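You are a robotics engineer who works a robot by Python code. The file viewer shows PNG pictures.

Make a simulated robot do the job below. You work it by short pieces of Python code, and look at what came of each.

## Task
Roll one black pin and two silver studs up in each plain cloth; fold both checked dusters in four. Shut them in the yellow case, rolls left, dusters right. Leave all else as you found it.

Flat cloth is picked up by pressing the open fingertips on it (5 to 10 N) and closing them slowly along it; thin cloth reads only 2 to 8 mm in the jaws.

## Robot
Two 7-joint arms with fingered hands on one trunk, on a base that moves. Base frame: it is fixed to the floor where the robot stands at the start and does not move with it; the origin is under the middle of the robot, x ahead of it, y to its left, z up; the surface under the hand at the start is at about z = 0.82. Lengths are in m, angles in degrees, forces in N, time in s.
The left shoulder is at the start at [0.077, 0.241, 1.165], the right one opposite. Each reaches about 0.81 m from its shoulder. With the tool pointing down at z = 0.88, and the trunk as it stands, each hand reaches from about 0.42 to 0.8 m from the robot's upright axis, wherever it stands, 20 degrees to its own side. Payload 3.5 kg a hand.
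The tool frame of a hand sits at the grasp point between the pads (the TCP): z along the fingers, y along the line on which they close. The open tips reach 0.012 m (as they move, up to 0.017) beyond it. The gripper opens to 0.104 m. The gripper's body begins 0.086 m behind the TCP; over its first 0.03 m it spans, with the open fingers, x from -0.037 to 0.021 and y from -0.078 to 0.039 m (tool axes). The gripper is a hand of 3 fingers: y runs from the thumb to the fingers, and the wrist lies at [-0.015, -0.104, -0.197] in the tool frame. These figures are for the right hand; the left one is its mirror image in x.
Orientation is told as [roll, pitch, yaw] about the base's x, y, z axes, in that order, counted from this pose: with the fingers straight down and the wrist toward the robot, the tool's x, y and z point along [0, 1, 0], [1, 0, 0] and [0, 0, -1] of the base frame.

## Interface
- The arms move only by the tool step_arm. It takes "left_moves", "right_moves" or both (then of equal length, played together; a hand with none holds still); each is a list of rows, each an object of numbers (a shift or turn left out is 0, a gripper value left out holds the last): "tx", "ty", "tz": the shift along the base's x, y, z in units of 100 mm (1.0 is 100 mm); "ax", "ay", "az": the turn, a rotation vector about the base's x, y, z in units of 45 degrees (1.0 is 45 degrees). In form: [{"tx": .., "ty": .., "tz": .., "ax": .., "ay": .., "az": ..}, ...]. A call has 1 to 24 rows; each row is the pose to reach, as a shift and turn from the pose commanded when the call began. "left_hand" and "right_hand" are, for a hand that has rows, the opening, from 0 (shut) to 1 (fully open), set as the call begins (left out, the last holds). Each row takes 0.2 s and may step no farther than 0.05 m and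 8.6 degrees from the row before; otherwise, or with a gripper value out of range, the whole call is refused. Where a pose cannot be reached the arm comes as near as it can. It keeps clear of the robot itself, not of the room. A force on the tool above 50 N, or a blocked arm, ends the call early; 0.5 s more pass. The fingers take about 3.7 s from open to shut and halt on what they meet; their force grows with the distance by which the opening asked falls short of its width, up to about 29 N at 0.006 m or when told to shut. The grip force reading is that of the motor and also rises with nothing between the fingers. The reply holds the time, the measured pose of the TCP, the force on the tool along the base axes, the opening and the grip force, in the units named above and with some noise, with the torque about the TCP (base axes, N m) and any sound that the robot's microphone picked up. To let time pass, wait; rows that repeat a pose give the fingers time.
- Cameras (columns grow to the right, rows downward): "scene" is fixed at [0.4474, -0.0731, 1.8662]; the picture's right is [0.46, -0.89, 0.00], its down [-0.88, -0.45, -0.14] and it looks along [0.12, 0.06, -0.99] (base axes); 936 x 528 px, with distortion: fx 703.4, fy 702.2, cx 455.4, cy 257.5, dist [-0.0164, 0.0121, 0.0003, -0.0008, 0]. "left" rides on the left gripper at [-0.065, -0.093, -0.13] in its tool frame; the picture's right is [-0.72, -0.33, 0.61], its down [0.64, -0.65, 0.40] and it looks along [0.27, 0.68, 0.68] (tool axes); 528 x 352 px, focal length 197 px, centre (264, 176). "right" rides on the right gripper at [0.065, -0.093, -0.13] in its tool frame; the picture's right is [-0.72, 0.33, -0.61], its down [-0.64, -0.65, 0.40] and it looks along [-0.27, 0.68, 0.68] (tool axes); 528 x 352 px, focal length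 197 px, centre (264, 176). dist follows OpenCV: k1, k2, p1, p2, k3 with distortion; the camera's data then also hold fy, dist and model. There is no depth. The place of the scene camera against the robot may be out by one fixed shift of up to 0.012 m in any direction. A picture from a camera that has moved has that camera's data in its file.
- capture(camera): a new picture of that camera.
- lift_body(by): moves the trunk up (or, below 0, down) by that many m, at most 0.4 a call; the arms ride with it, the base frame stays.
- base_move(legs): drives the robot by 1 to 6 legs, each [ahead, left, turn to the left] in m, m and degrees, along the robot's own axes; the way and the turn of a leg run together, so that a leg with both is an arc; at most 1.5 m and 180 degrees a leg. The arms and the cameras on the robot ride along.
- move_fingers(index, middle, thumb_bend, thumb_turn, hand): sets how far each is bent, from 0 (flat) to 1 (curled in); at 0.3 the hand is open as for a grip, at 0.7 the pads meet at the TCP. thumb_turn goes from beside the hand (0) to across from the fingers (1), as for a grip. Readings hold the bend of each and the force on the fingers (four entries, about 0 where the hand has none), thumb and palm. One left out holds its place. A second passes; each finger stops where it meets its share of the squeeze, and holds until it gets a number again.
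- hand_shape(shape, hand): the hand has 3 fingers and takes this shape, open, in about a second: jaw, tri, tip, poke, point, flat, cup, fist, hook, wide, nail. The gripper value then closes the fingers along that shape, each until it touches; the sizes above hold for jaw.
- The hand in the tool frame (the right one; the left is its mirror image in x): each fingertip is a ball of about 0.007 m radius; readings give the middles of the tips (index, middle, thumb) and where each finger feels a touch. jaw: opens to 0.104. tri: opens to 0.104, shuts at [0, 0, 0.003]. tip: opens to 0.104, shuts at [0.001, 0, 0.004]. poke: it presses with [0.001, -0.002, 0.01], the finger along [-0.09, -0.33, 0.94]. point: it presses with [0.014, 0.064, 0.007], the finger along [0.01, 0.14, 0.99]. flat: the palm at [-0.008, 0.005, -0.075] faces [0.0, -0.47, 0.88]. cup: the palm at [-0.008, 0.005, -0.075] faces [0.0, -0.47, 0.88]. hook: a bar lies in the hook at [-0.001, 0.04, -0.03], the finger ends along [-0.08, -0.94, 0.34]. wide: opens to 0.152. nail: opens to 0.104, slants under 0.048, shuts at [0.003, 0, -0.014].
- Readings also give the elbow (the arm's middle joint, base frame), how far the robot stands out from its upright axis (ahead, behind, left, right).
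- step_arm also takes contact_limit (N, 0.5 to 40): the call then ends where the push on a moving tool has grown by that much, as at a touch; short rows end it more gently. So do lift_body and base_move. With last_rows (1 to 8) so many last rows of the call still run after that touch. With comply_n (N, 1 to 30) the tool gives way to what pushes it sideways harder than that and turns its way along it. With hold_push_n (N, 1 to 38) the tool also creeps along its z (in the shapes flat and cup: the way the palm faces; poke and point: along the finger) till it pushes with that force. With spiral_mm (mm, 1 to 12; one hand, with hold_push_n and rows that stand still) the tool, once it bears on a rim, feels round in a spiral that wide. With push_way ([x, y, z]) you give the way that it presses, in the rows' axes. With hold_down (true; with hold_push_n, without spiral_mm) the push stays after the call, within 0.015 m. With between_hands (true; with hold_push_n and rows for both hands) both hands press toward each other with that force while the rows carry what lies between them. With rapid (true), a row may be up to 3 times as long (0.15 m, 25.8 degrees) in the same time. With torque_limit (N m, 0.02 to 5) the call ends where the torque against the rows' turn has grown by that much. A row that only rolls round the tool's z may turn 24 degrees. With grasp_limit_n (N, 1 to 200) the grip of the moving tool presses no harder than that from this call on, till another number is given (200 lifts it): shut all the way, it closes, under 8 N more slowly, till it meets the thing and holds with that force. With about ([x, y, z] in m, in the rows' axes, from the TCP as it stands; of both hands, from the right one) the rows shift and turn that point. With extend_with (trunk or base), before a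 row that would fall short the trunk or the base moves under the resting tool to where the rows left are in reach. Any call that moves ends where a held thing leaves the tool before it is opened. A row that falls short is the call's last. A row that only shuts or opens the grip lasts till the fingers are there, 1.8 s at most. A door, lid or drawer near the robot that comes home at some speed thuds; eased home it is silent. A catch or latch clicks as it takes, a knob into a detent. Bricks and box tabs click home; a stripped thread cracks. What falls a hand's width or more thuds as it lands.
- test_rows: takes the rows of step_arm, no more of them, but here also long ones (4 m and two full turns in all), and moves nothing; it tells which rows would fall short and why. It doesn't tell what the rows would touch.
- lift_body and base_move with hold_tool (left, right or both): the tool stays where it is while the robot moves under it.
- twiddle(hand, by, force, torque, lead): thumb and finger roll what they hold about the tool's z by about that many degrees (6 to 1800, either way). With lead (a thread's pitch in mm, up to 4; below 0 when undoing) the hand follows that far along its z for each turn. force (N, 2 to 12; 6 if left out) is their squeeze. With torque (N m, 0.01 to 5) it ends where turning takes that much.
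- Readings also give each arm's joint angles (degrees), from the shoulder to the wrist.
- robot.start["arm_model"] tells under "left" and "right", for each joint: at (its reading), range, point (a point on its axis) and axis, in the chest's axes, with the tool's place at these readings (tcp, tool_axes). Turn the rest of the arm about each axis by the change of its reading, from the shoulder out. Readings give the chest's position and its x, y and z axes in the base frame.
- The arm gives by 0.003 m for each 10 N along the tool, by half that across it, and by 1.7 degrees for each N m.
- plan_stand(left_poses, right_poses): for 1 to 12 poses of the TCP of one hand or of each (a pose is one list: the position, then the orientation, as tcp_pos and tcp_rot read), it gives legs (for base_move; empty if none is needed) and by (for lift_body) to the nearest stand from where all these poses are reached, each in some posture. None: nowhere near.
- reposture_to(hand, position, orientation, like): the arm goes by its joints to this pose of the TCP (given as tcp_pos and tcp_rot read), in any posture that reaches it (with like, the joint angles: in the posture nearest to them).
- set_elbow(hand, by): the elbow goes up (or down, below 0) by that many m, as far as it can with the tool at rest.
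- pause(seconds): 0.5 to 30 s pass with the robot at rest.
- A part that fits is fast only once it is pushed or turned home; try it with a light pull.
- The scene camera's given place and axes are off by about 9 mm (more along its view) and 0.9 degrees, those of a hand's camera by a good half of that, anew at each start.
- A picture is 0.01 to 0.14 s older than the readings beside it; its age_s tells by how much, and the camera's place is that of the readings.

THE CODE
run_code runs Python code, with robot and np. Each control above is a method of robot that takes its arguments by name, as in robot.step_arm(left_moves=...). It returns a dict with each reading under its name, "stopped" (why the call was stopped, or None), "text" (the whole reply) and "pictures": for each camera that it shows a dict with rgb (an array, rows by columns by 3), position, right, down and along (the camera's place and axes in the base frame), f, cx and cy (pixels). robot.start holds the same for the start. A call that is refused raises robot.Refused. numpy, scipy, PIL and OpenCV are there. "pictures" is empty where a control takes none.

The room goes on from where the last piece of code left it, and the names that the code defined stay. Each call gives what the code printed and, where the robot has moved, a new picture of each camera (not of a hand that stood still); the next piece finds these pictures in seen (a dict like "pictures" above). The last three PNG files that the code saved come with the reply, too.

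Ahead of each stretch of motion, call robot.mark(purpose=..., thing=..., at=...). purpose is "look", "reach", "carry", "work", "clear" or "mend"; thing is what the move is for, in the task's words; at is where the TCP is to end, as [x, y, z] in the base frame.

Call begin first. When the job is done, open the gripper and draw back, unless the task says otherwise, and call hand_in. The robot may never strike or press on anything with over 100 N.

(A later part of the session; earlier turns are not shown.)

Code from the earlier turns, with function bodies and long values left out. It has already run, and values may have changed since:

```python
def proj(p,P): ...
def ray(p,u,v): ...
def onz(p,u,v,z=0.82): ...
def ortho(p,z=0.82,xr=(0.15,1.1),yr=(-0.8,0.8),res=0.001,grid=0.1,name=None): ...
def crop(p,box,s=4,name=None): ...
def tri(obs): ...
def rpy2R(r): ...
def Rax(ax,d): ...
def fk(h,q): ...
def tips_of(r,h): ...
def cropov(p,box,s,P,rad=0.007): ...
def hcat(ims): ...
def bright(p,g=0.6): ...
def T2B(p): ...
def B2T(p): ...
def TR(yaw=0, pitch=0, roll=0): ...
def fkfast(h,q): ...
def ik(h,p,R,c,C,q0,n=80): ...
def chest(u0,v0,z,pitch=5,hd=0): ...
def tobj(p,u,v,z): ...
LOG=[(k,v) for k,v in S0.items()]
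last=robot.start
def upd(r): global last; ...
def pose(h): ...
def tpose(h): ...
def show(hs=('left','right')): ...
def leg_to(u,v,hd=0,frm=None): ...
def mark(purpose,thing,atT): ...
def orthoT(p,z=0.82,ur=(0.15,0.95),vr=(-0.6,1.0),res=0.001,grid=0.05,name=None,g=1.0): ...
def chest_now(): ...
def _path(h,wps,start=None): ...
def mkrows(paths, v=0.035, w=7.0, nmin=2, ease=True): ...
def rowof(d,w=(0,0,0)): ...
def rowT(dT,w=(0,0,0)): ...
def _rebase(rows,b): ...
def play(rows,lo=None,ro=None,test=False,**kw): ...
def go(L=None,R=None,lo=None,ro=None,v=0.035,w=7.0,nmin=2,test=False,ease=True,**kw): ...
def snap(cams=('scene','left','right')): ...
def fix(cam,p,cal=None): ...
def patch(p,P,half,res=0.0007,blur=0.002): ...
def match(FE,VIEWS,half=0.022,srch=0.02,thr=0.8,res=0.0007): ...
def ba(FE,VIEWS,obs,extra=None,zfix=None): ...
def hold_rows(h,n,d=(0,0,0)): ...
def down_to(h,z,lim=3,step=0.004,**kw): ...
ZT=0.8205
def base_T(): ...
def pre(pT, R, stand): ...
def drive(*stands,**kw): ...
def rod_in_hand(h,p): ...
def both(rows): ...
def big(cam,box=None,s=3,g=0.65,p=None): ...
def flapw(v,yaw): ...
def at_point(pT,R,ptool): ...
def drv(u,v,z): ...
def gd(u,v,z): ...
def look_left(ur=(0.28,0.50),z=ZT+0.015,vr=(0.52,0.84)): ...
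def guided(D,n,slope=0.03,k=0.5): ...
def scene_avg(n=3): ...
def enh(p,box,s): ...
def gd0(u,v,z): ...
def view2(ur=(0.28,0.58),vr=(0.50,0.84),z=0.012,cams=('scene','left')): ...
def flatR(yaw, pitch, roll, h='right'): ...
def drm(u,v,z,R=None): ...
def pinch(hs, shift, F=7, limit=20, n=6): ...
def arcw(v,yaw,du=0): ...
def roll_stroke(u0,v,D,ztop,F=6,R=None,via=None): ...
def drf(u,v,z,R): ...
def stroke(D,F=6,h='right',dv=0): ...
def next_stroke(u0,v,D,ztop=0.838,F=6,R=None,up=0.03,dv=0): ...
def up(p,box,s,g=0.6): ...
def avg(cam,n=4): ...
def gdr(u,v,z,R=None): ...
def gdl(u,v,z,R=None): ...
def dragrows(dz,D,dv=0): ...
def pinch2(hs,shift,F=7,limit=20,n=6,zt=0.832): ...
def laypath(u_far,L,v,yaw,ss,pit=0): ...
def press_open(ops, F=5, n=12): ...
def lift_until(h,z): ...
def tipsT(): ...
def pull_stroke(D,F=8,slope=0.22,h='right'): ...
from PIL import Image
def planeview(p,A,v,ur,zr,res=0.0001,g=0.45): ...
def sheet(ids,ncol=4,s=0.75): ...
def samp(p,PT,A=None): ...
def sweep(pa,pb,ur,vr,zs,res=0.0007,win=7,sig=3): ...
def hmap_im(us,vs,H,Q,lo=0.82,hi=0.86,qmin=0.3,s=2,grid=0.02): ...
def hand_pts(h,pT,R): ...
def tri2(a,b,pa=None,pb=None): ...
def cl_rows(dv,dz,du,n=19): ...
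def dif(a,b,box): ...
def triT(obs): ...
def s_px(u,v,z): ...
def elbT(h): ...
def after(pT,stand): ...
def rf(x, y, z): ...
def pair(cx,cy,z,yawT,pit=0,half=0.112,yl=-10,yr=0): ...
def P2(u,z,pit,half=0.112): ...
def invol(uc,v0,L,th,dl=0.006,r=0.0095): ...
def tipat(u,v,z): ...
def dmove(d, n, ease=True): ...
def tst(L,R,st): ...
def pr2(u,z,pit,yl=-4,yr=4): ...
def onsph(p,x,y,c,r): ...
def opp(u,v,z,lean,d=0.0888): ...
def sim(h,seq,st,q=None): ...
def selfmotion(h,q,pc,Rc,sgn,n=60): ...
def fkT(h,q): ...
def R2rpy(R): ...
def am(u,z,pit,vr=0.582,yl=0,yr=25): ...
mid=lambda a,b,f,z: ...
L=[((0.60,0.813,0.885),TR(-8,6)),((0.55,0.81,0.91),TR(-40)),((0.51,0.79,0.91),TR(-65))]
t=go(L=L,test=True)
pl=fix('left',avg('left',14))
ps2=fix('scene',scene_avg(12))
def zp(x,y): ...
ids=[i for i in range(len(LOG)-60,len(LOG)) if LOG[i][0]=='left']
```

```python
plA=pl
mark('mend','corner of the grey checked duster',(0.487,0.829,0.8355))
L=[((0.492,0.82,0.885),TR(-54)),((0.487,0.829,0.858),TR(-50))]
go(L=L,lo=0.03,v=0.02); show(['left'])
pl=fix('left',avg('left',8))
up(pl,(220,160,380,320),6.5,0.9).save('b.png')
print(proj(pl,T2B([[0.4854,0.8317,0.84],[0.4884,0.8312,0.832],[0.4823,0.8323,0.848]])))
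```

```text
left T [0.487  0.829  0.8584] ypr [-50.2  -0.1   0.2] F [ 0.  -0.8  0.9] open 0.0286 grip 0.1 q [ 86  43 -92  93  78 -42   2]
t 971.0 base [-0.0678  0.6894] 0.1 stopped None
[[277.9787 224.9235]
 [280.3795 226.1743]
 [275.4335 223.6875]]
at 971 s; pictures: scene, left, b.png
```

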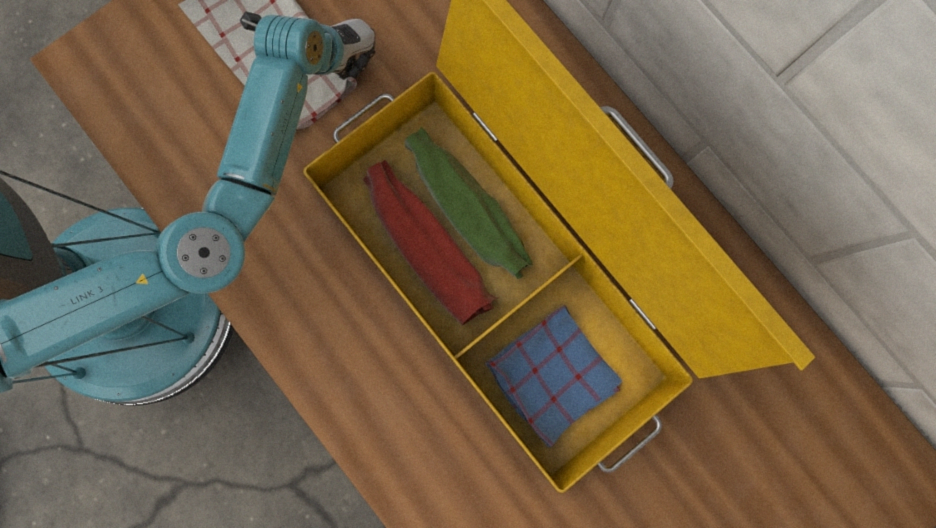

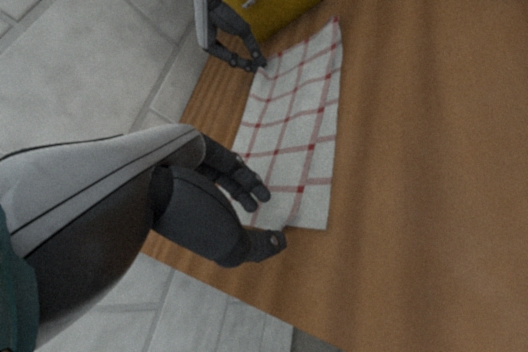

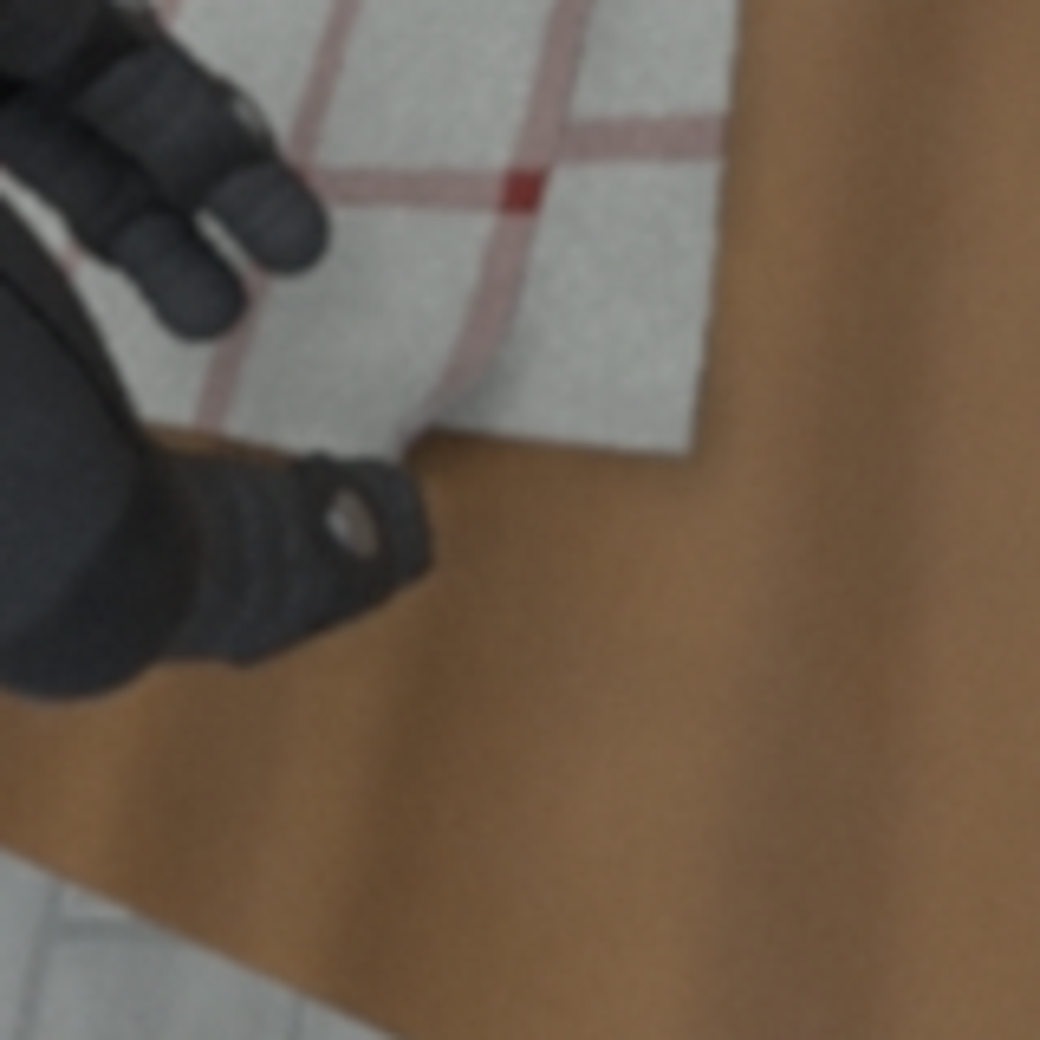

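```python
cl=tpose('left')[0]
play(dmove({'left':np.array([0.487,0.829,0.8355])-cl},4)); show(['left'])
pl=fix('left',avg('left',4)); i1=up(pl,(220,160,380,320),5.5,0.9)
f=np.array([np.cos(np.radians(-50)),np.sin(np.radians(-50)),0])
play({'left':[rowT(f*0.0145*x) for x in (0.15,0.35,0.55,0.75,0.92,1,1,1,1)]},lo=0,grasp_limit_n=8); show(['left']); print(B2T(tips_of(last,'left')).round(4))
pl=fix('left',avg('left',4)); i2=up(pl,(220,160,380,320),5.5,0.9)
hcat([i1,i2]).save('b.png')
```

```text
left T [0.4869 0.829  0.8355] ypr [-50.3  -0.1   0.2] F [ 0.4 -0.2  1.9] open 0.0286 grip 0.1 q [ 83  42 -93  91  77 -40   1]
t 972.1 base [-0.0678  0.6894] 0.1 stopped None
left T [0.4965 0.8179 0.8356] ypr [-50.3  -0.1   0.2] F [ 0.6 -0.6  1.5] open 0.0 grip 8.1 q [ 83  39 -92  88  77 -40   1]
t 974.3 base [-0.0678  0.6894] 0.1 stopped None
[[0.4909 0.8131 0.8327]
 [0.507  0.8247 0.8327]
 [0.495  0.8229 0.8323]]
at 974 s; pictures: scene, left, b.png
```

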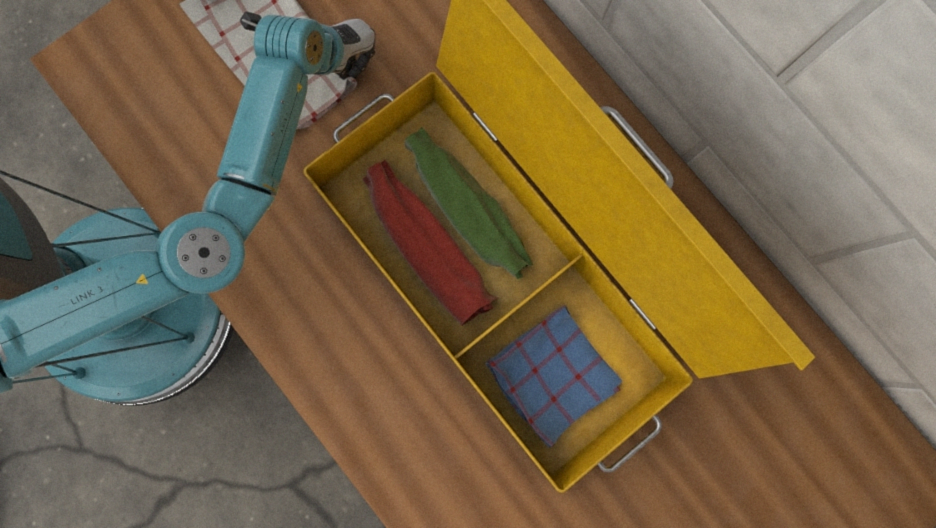

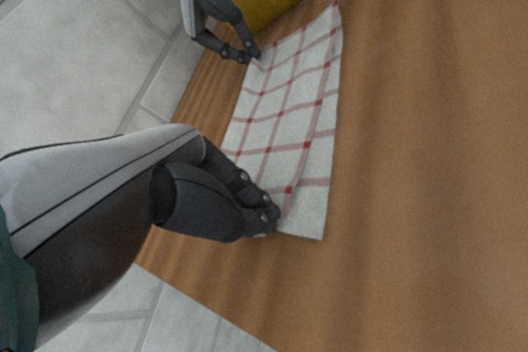

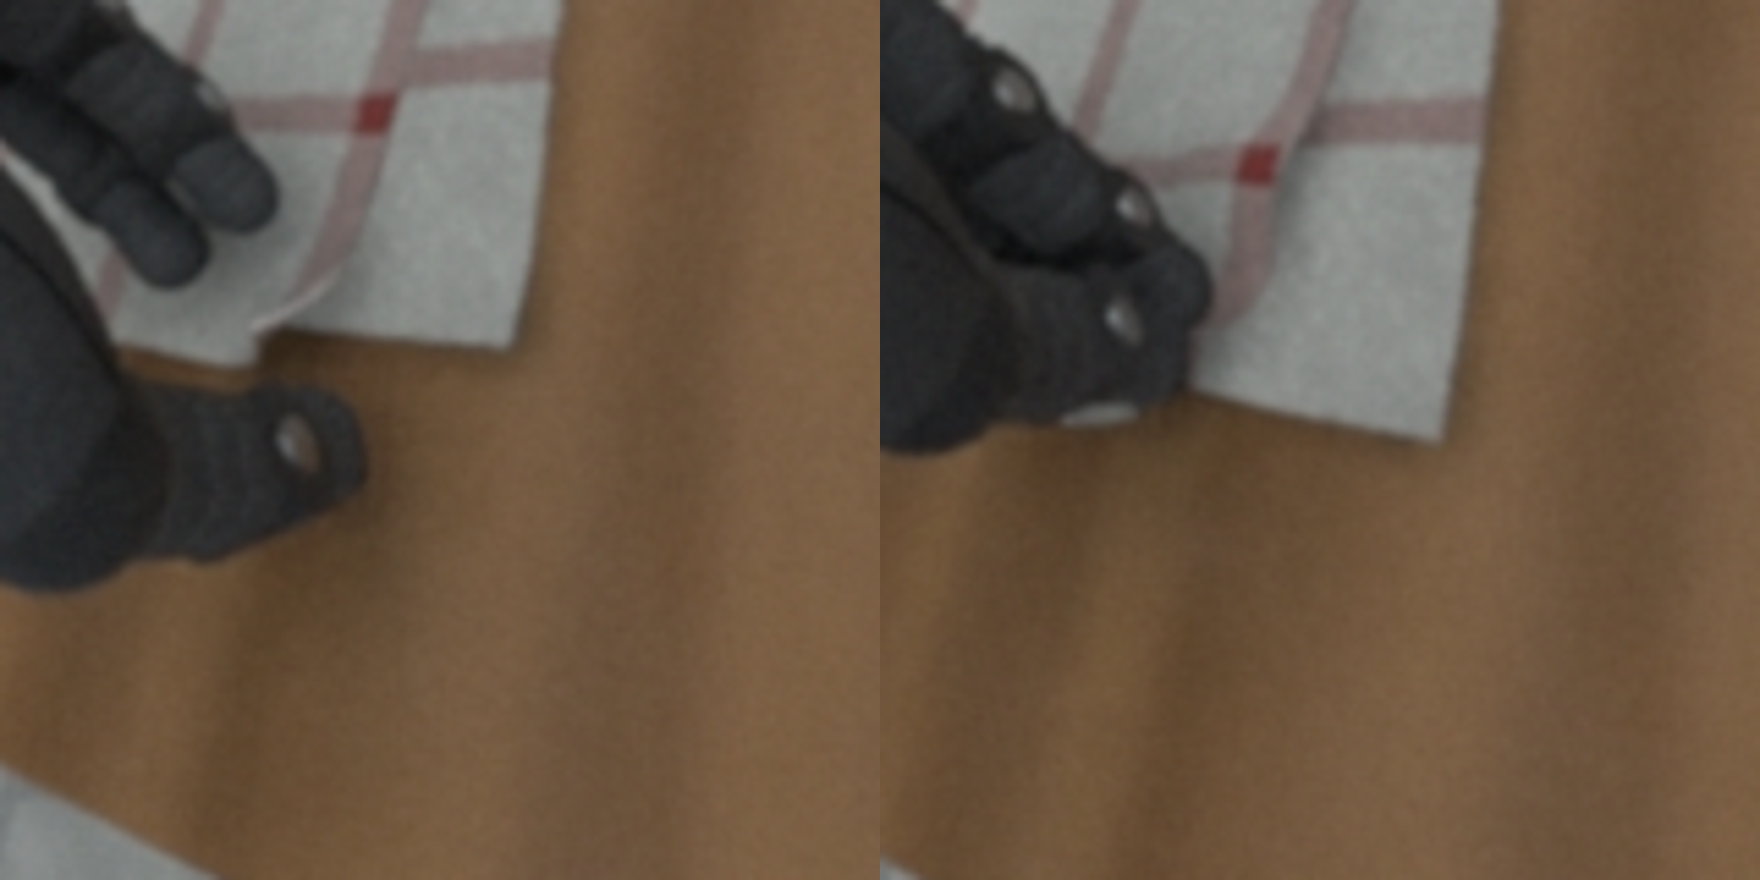

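```python
play({'left':[rowT((-0.002,0,0.008)),rowT((-0.006,0,0.015)),rowT((-0.012,0,0.019)),rowT((-0.019,0,0.020)),rowT((-0.025,0,0.020))]}); show(['left'])
pl=fix('left',avg('left',4)); ps2=fix('scene',scene_avg(3))
up(pl,(200,100,400,300),5,0.9).save('b.png')
hcat([orthoT(p,z=ZT+0.004,ur=(0.40,0.64),vr=(0.62,0.88),res=0.0003,grid=0.02,g=0.75) for p in (pl,ps2)]).save('c.png')
```

```text
left T [0.4715 0.8182 0.8557] ypr [-50.2  -0.1   0.2] F [ 0.4 -0.8  1.6] open 0.0 grip 3.0 q [ 86  43 -94  97  74 -42   8]
t 975.9 base [-0.0678  0.6894] 0.1 stopped None
at 977 s; pictures: scene, left, b.png, c.png
```

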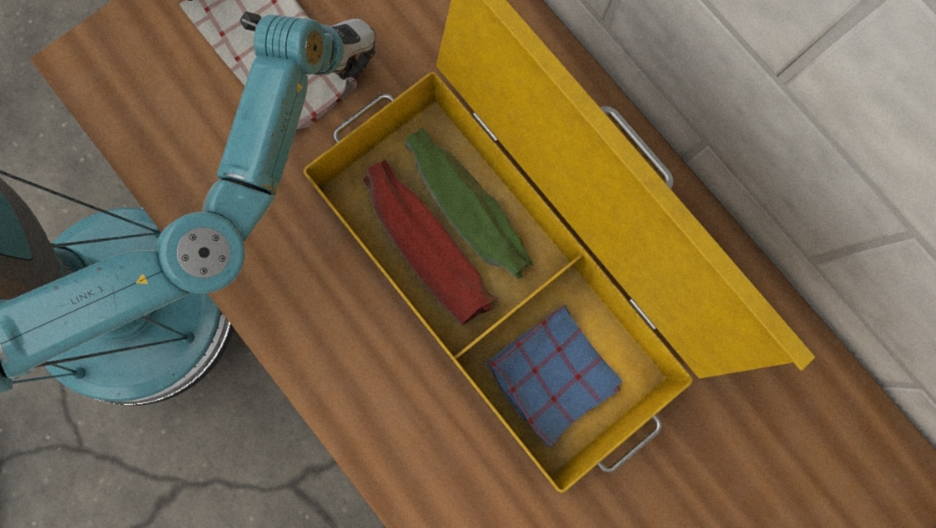

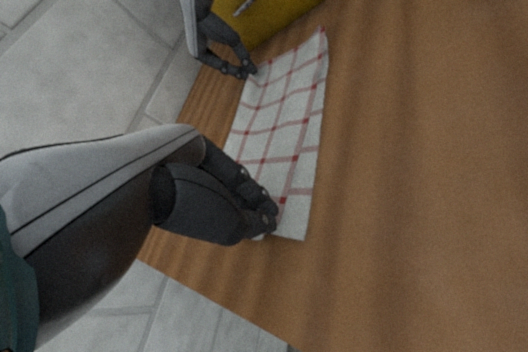

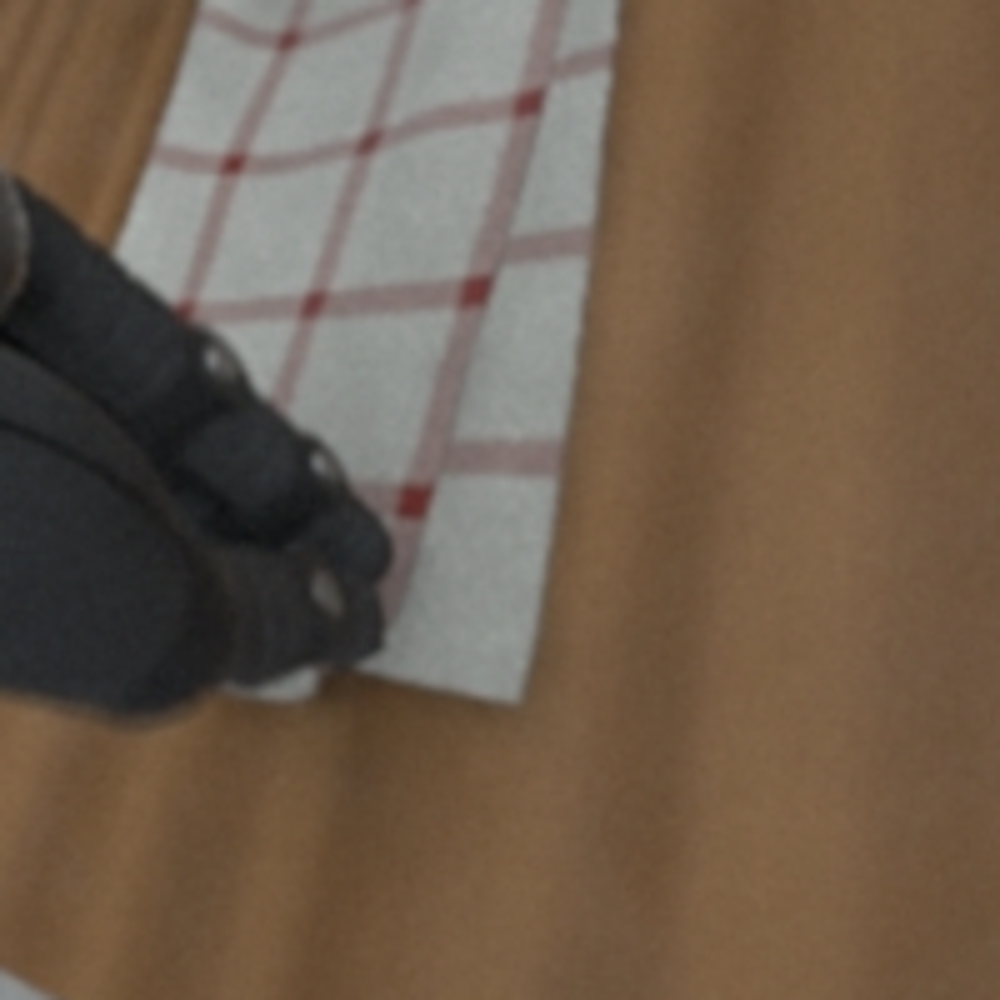

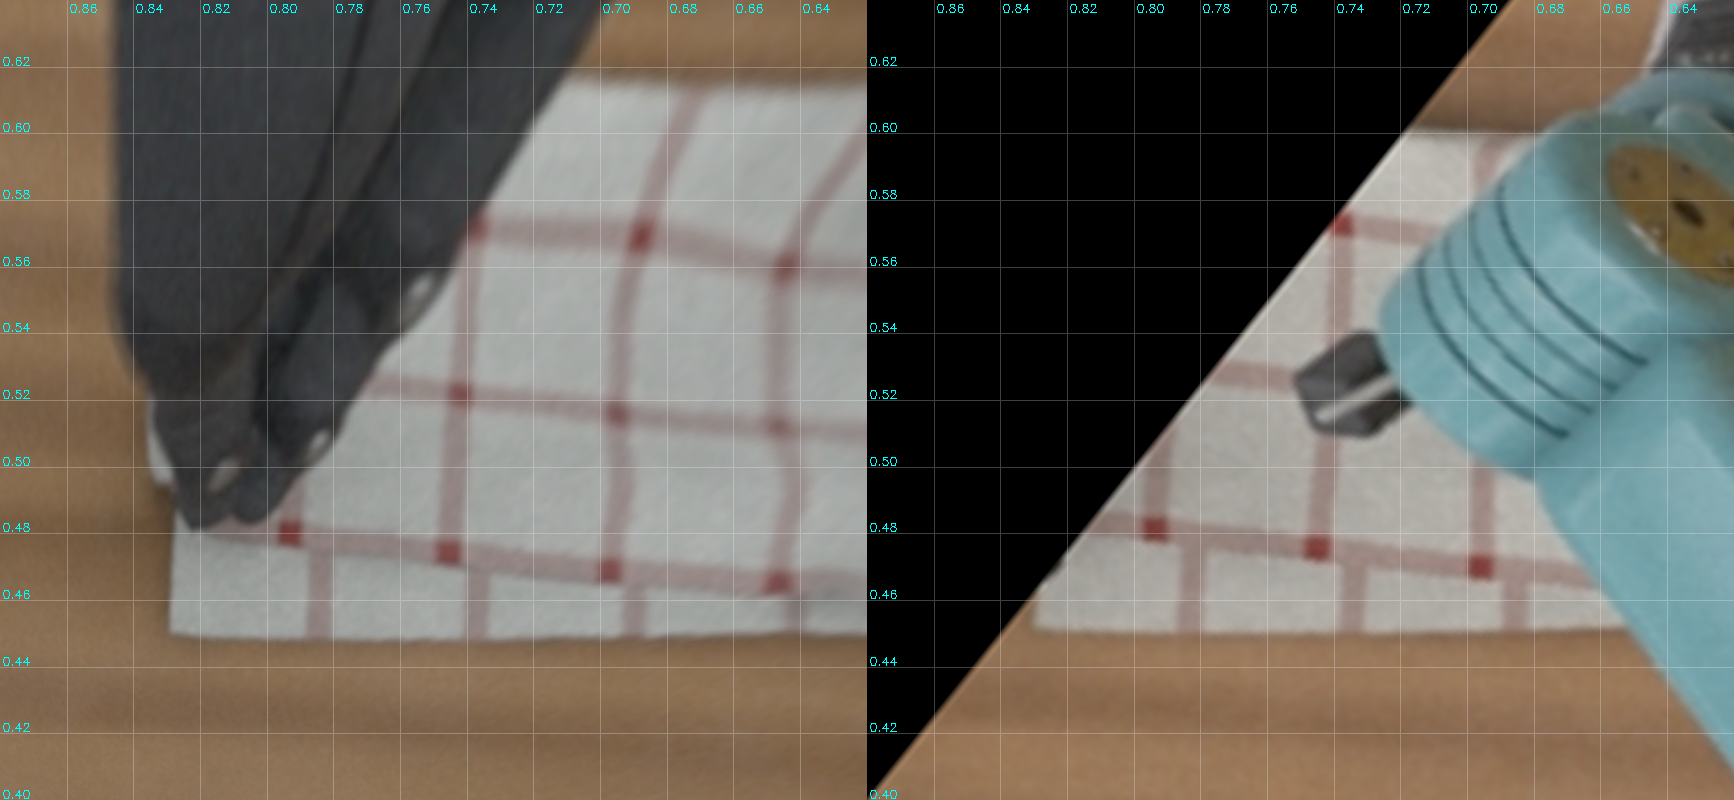

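```python
go(L=[((0.483,0.826,0.862),TR(-50,6)),((0.4895,0.8255,0.843),TR(-50,8))],lo=0.034,v=0.01,nmin=6); show(['left']); print(B2T(tips_of(last,'left')).round(4))
pl=fix('left',avg('left',4)); i1=up(pl,(220,160,380,320),5.5,0.9)
i1.save('b.png')
```

```text
left T [0.4893 0.8251 0.8424] ypr [-49.9   7.9  -0.3] F [-0.2  0.1  1.1] open 0.0326 grip 0.0 q [ 87  36 -94  86  81 -49   1]
t 978.6 base [-0.0678  0.6894] 0.1 stopped None
[[0.4988 0.8037 0.8349]
 [0.5122 0.8154 0.8354]
 [0.4733 0.8438 0.843 ]]
at 979 s; pictures: scene, left, b.png
```

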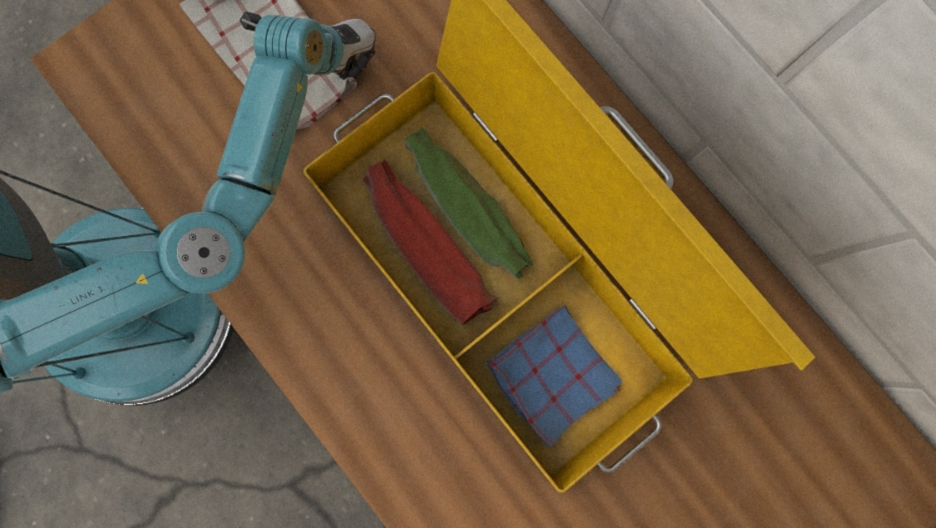

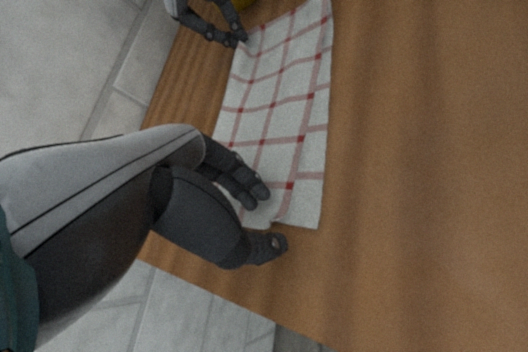

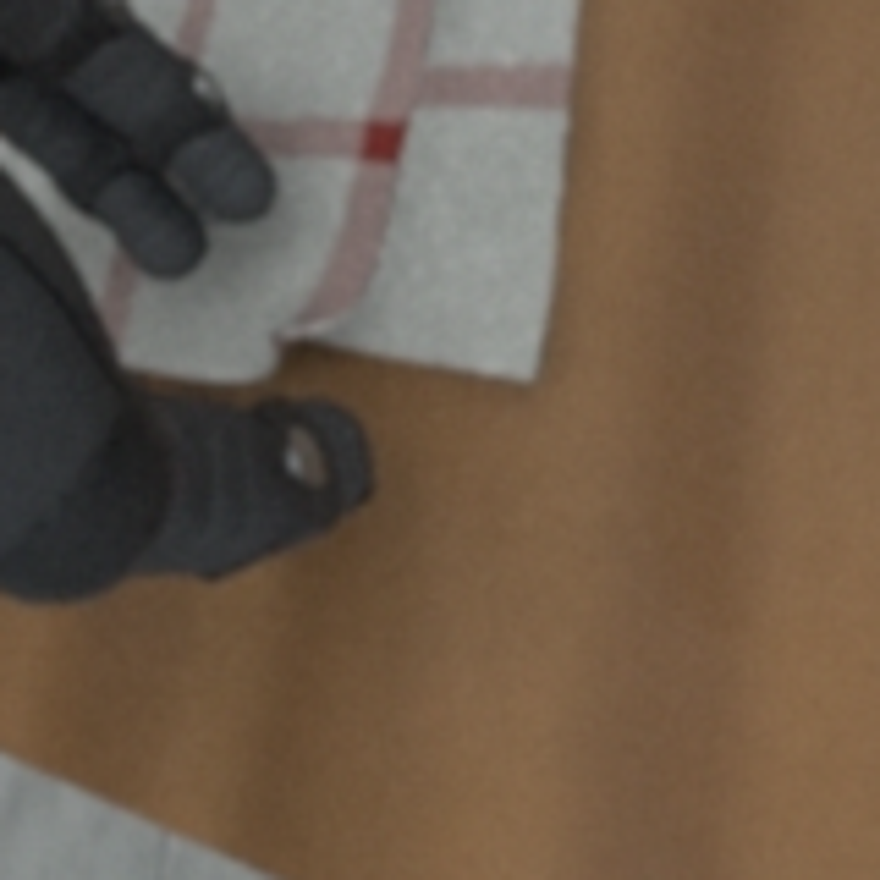

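```python
go(L=[((0.4893,0.8253,0.8355),TR(-50,5))],v=0.004)
play({'left':[rowT((0,0,-0.0005))]*3},hold_push_n=3); show(['left']); print(B2T(tips_of(last,'left')).round(4))
f=np.array([np.cos(np.radians(-50)),np.sin(np.radians(-50)),0])
play({'left':[rowT(f*0.016*x+np.array([0,0,-0.0014*x])) for x in list(np.arange(1,7)/6)+[1,1,1]]},lo=0,hold_push_n=3,grasp_limit_n=20); show(['left']); print(B2T(tips_of(last,'left')).round(4))
pl=fix('left',avg('left',3)); i1=up(pl,(220,160,380,320),5.5,0.9)
play({'left':[rowT((-0.002,0,0.007)),rowT((-0.005,0,0.014)),rowT((-0.010,0,0.019))]}); show(['left'])
pl=fix('left',avg('left',3)); i2=up(pl,(220,160,380,320),5.5,0.9)
hcat([i1,i2]).save('b.png')
```

```text
left T [0.4897 0.8252 0.8357] ypr [-49.9   5.3   0.2] F [ 0.7 -0.7  2.8] open 0.035 grip 0.1 q [ 85  38 -94  88  78 -46   2]
t 980.8 base [-0.0678  0.6894] 0.1 stopped None
[[0.4999 0.8037 0.8309]
 [0.5128 0.8153 0.8298]
 [0.4737 0.844  0.8352]]
left T [0.4995 0.8135 0.834 ] ypr [-49.9   5.4   0.2] F [0.5 0.3 2.1] open 0.0 grip 19.7 q [ 85  35 -93  84  79 -46   1]
t 983.1 base [-0.0678  0.6894] 0.1 stopped None
[[0.4952 0.8074 0.8297]
 [0.5067 0.8209 0.8298]
 [0.4975 0.8165 0.831 ]]
left T [0.4904 0.8132 0.8529] ypr [-49.9   5.4   0.2] F [ 0.6 -0.3  0.4] open 0.0 grip 3.3 q [ 87  37 -93  89  78 -48   4]
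t 984.4 base [-0.0678  0.6894] 0.1 stopped None
at 985 s; pictures: scene, left, b.png
```

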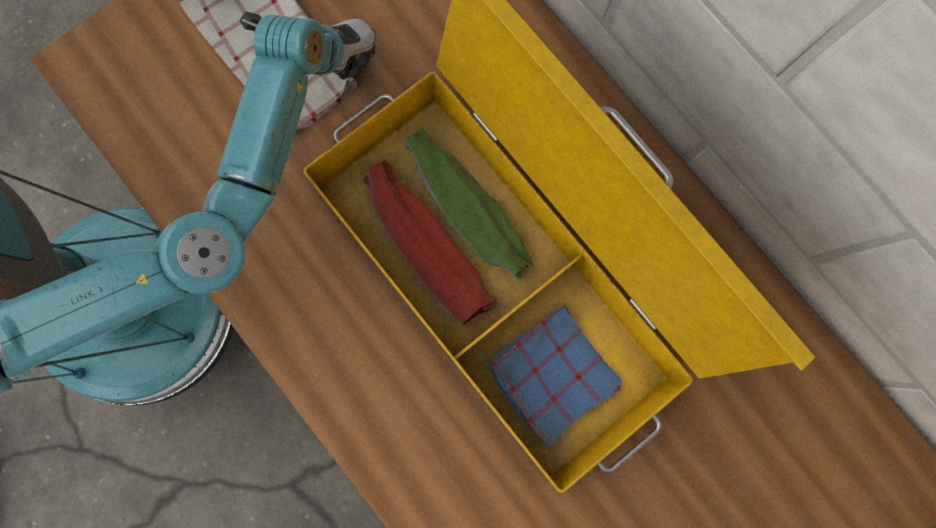

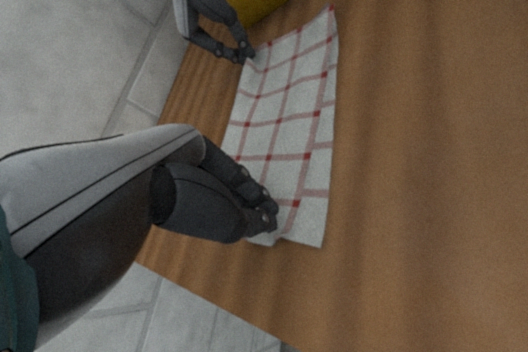

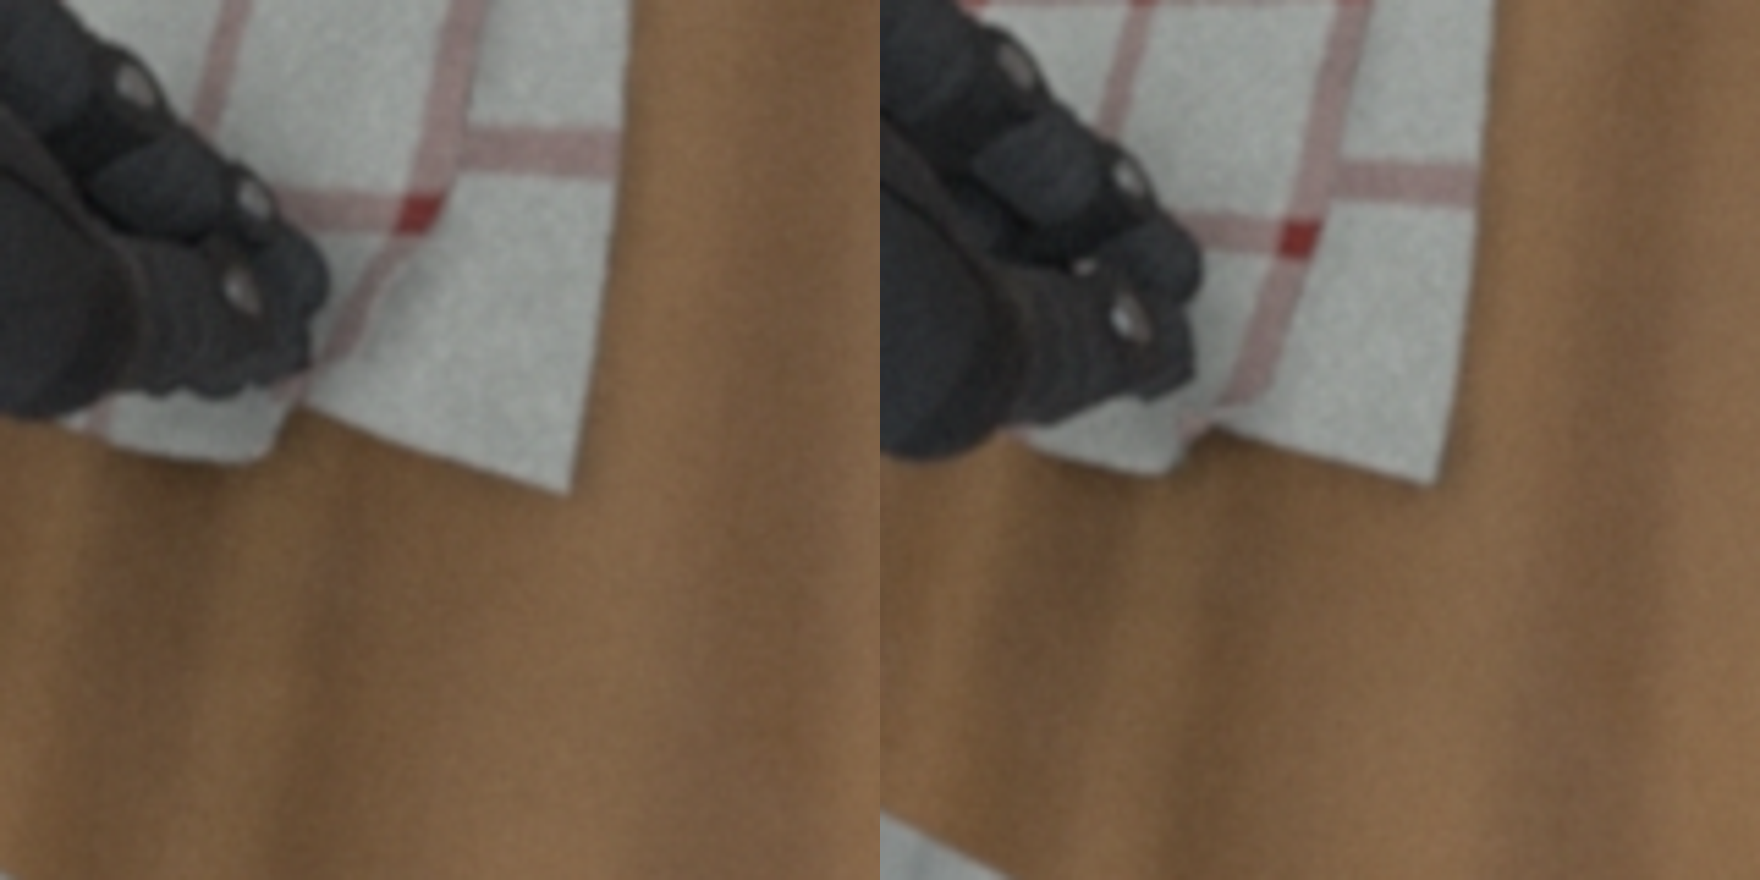

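```python
L=[((0.50,0.83,0.866),TR(-68,7)),((0.515,0.852,0.868),TR(-88,8))]
t=go(L=L+[((0.48,0.85,0.836),TR(-88,8))],test=True)
if 'every row' in t:
    go(L=L,lo=0.024,v=0.02); show(['left'])
    pl=fix('left',avg('left',8))
    up(pl,(220,130,400,310),5.8,0.9).save('b.png')
    orthoT(pl,z=ZT+0.003,ur=(0.42,0.62),vr=(0.70,0.88),res=0.0002,grid=0.01,g=0.8).save('c.png')
```

```text
9 rows: every row is in reach
left fingertips at the last pose, as now bent (base frame): [[0.773, 0.585, 0.832], [0.791, 0.578, 0.832], [0.783, 0.59, 0.834]]
left T [0.5145 0.8512 0.868 ] ypr [-88.2   7.5  -0.1] F [ 0.6 -1.6  1.4] open 0.0239 grip 0.1 q [ 86  29 -83  61 106 -70 -62]
t 986.4 base [-0.0678  0.6894] 0.1 stopped None
at 986 s; pictures: scene, left, b.png, c.png
```

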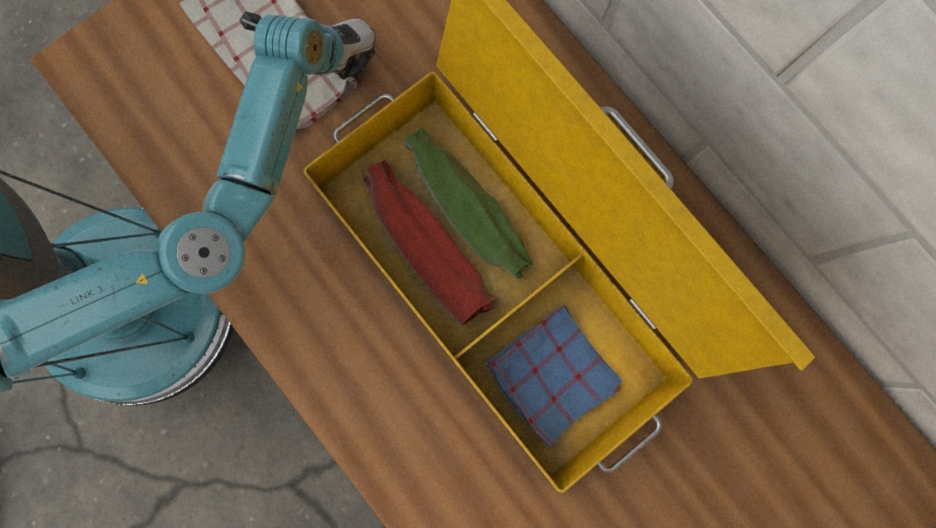

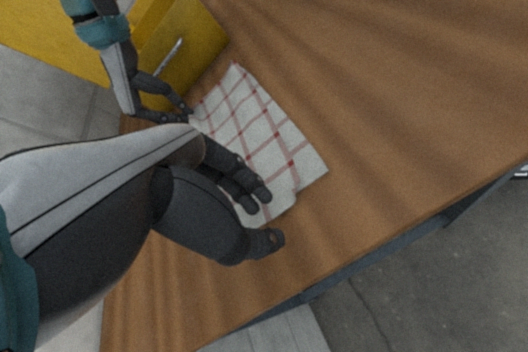

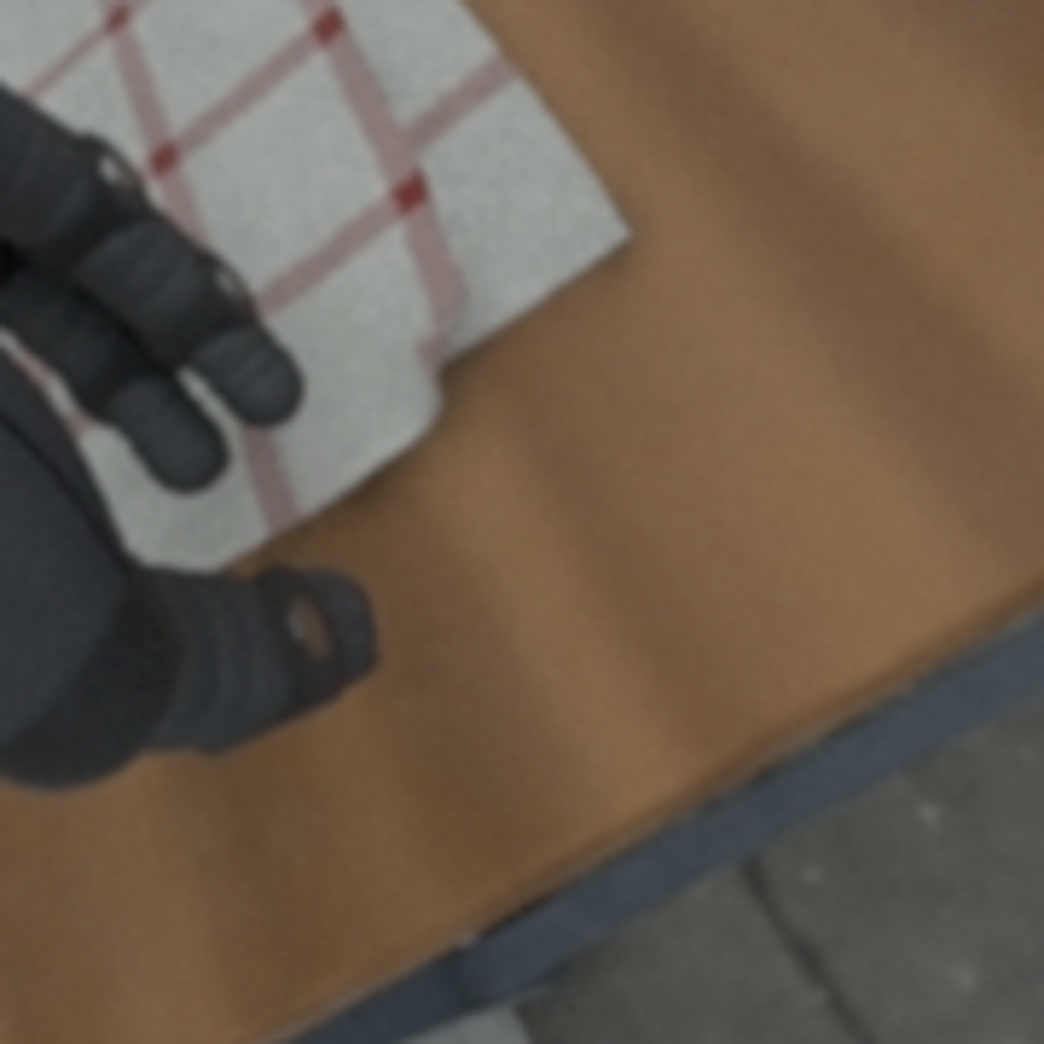

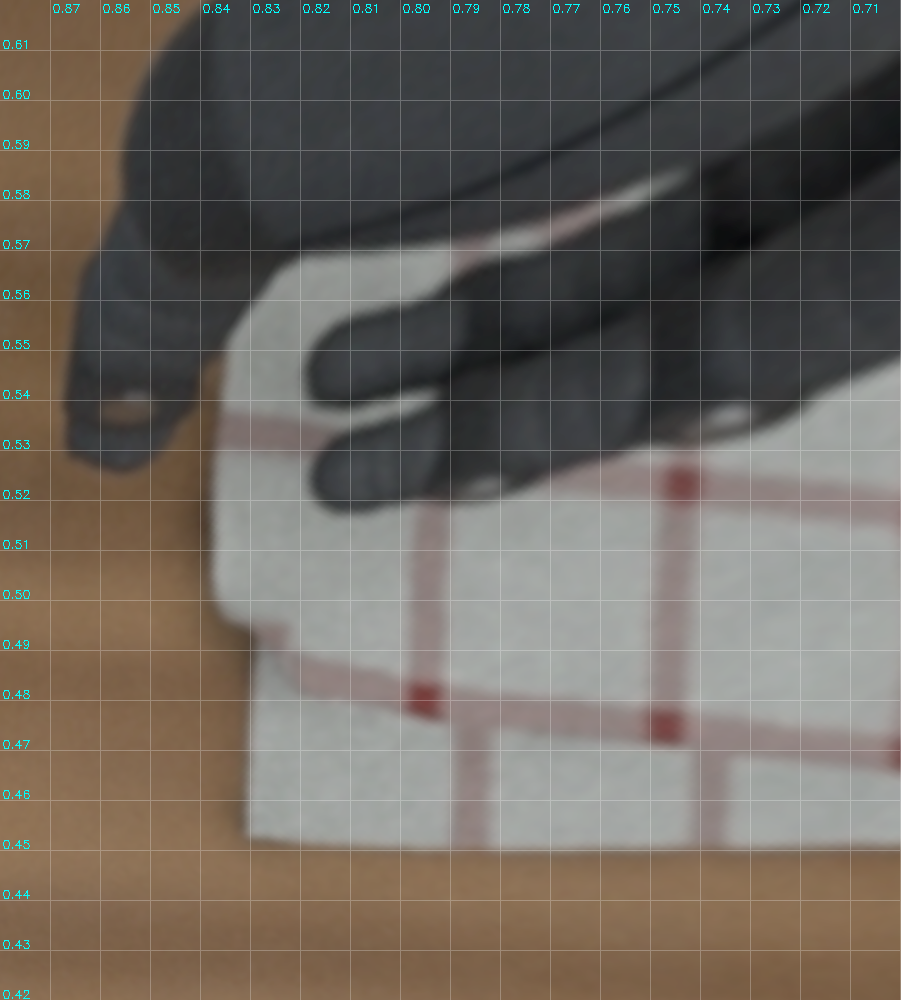

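```python
show(); tipsT()
ps=scene_avg(4)
Image.fromarray(ps['rgb']).save('a.png')
pl=avg('left'); pr=avg('right')
hcat([up(pl,(0,0,528,352),1.6),up(pr,(0,0,528,352),1.6)]).save('b.png')
orthoT(ps,0.823,(0.35,0.75),(0.45,0.95),0.0005,0.05,g=0.7).save('c.png')
```

```text
left T [0.5145 0.8512 0.868 ] ypr [-88.2   7.5  -0.1] F [ 0.6 -1.6  1.4] open 0.0239 grip 0.1 q [ 86  29 -83  61 106 -70 -62]
right T [0.5915 0.565  0.8409] ypr [ 4.2 10.   0.2] F [-0.9 -0.  -1. ] open 0.0 grip 22.1 q [ 76  15 -68  56  48 -68  35]
t 986.4 base [-0.0678  0.6894] 0.1 stopped None
left [[0.5092, 0.8321, 0.8619], [0.5145, 0.8717, 0.8676]] [0.0, 0.0, 0.0, 0.0, 0.0, 0.0]
right [[0.5927, 0.5707, 0.8363], [0.5818, 0.5649, 0.8396]] [0.0, 0.0, 0.1, 0.0, 0.1, 0.0]
at 986 s; pictures: a.png, b.png, c.png
```

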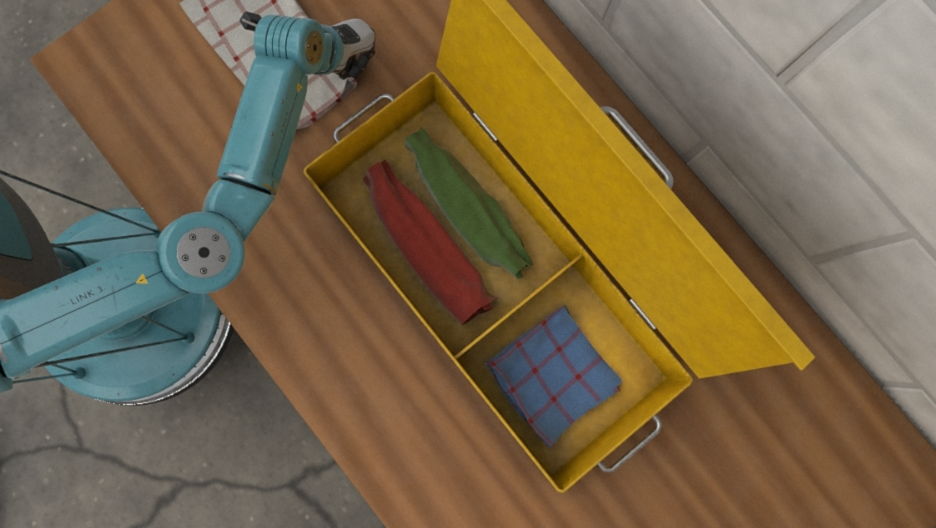

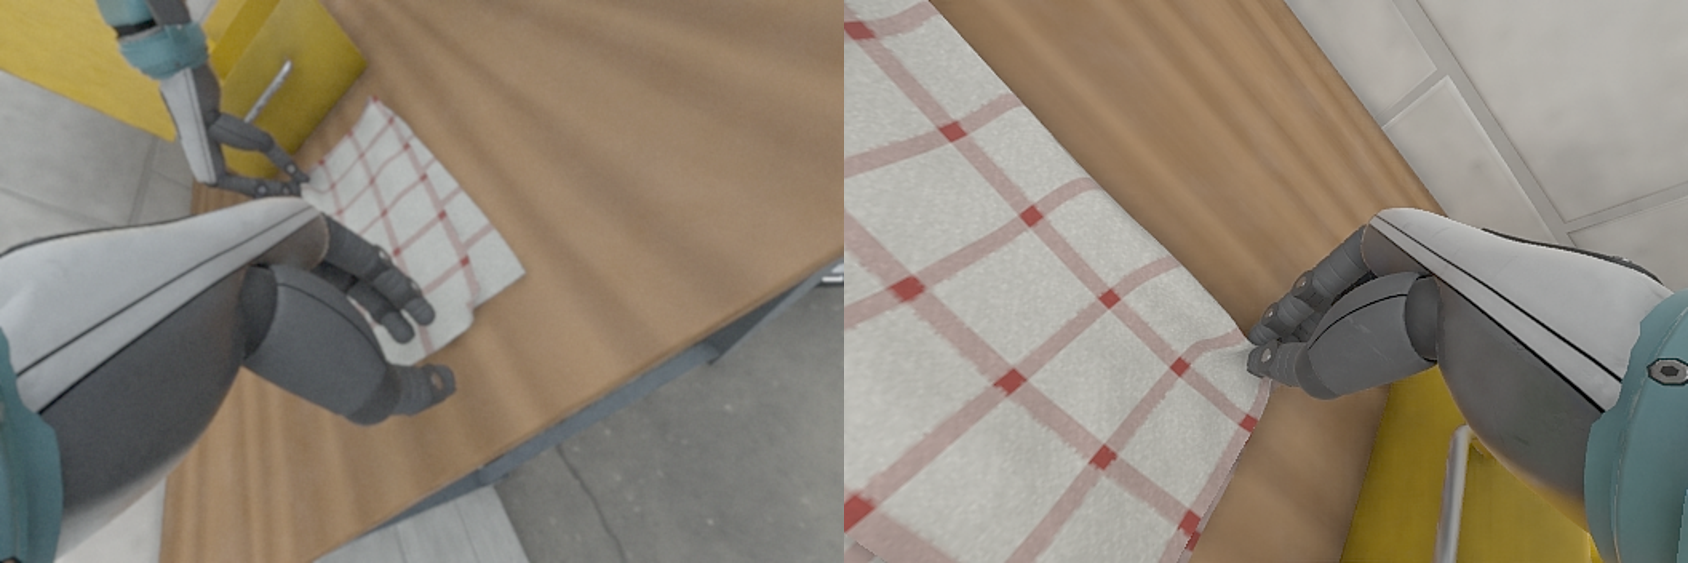

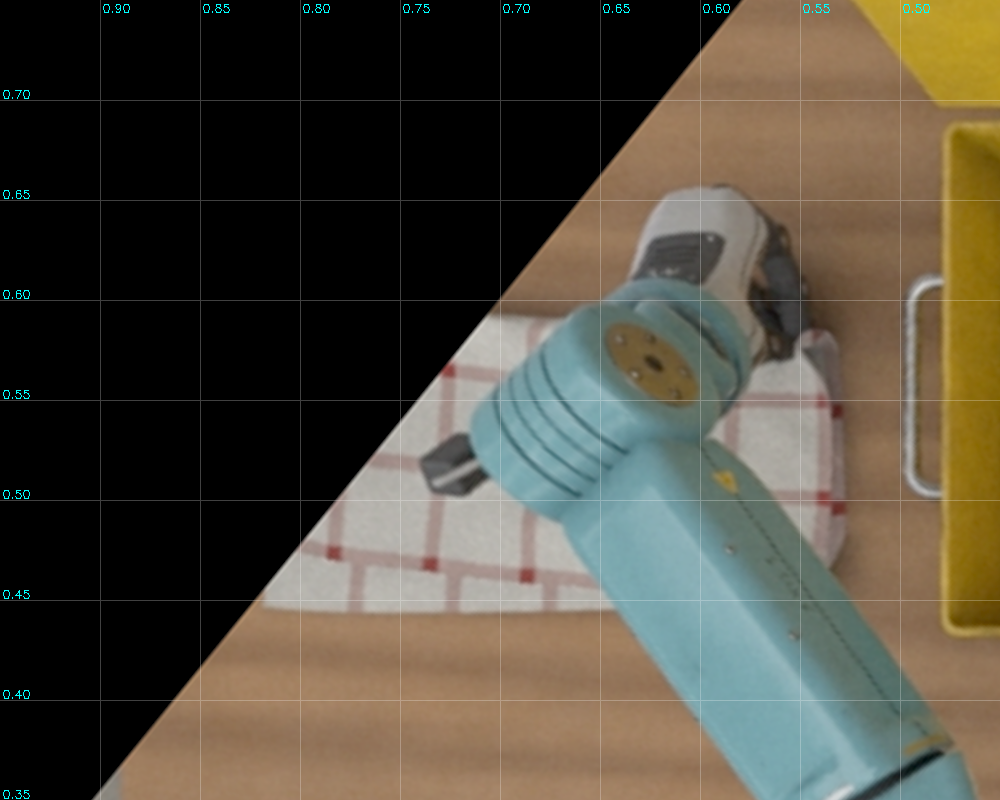

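```python
pl=avg('left',8)
up(pl,(200,100,360,260),5,0.8).save('a.png')
plf=fix('left',pl)
orthoT(plf,0.823,(0.42,0.62),(0.72,0.90),0.00025,0.01,g=0.9).save('b.png')
prf=fix('right',avg('right',6))
orthoT(prf,0.823,(0.42,0.66),(0.50,0.90),0.0004,0.02,g=0.9).save('c.png')
print(B2T(tips_of(last,'left')))
```

```text
[[0.5092 0.8321 0.8619]
 [0.5259 0.8329 0.8612]
 [0.5145 0.8717 0.8676]]
at 986 s; pictures: a.png, b.png, c.png
```

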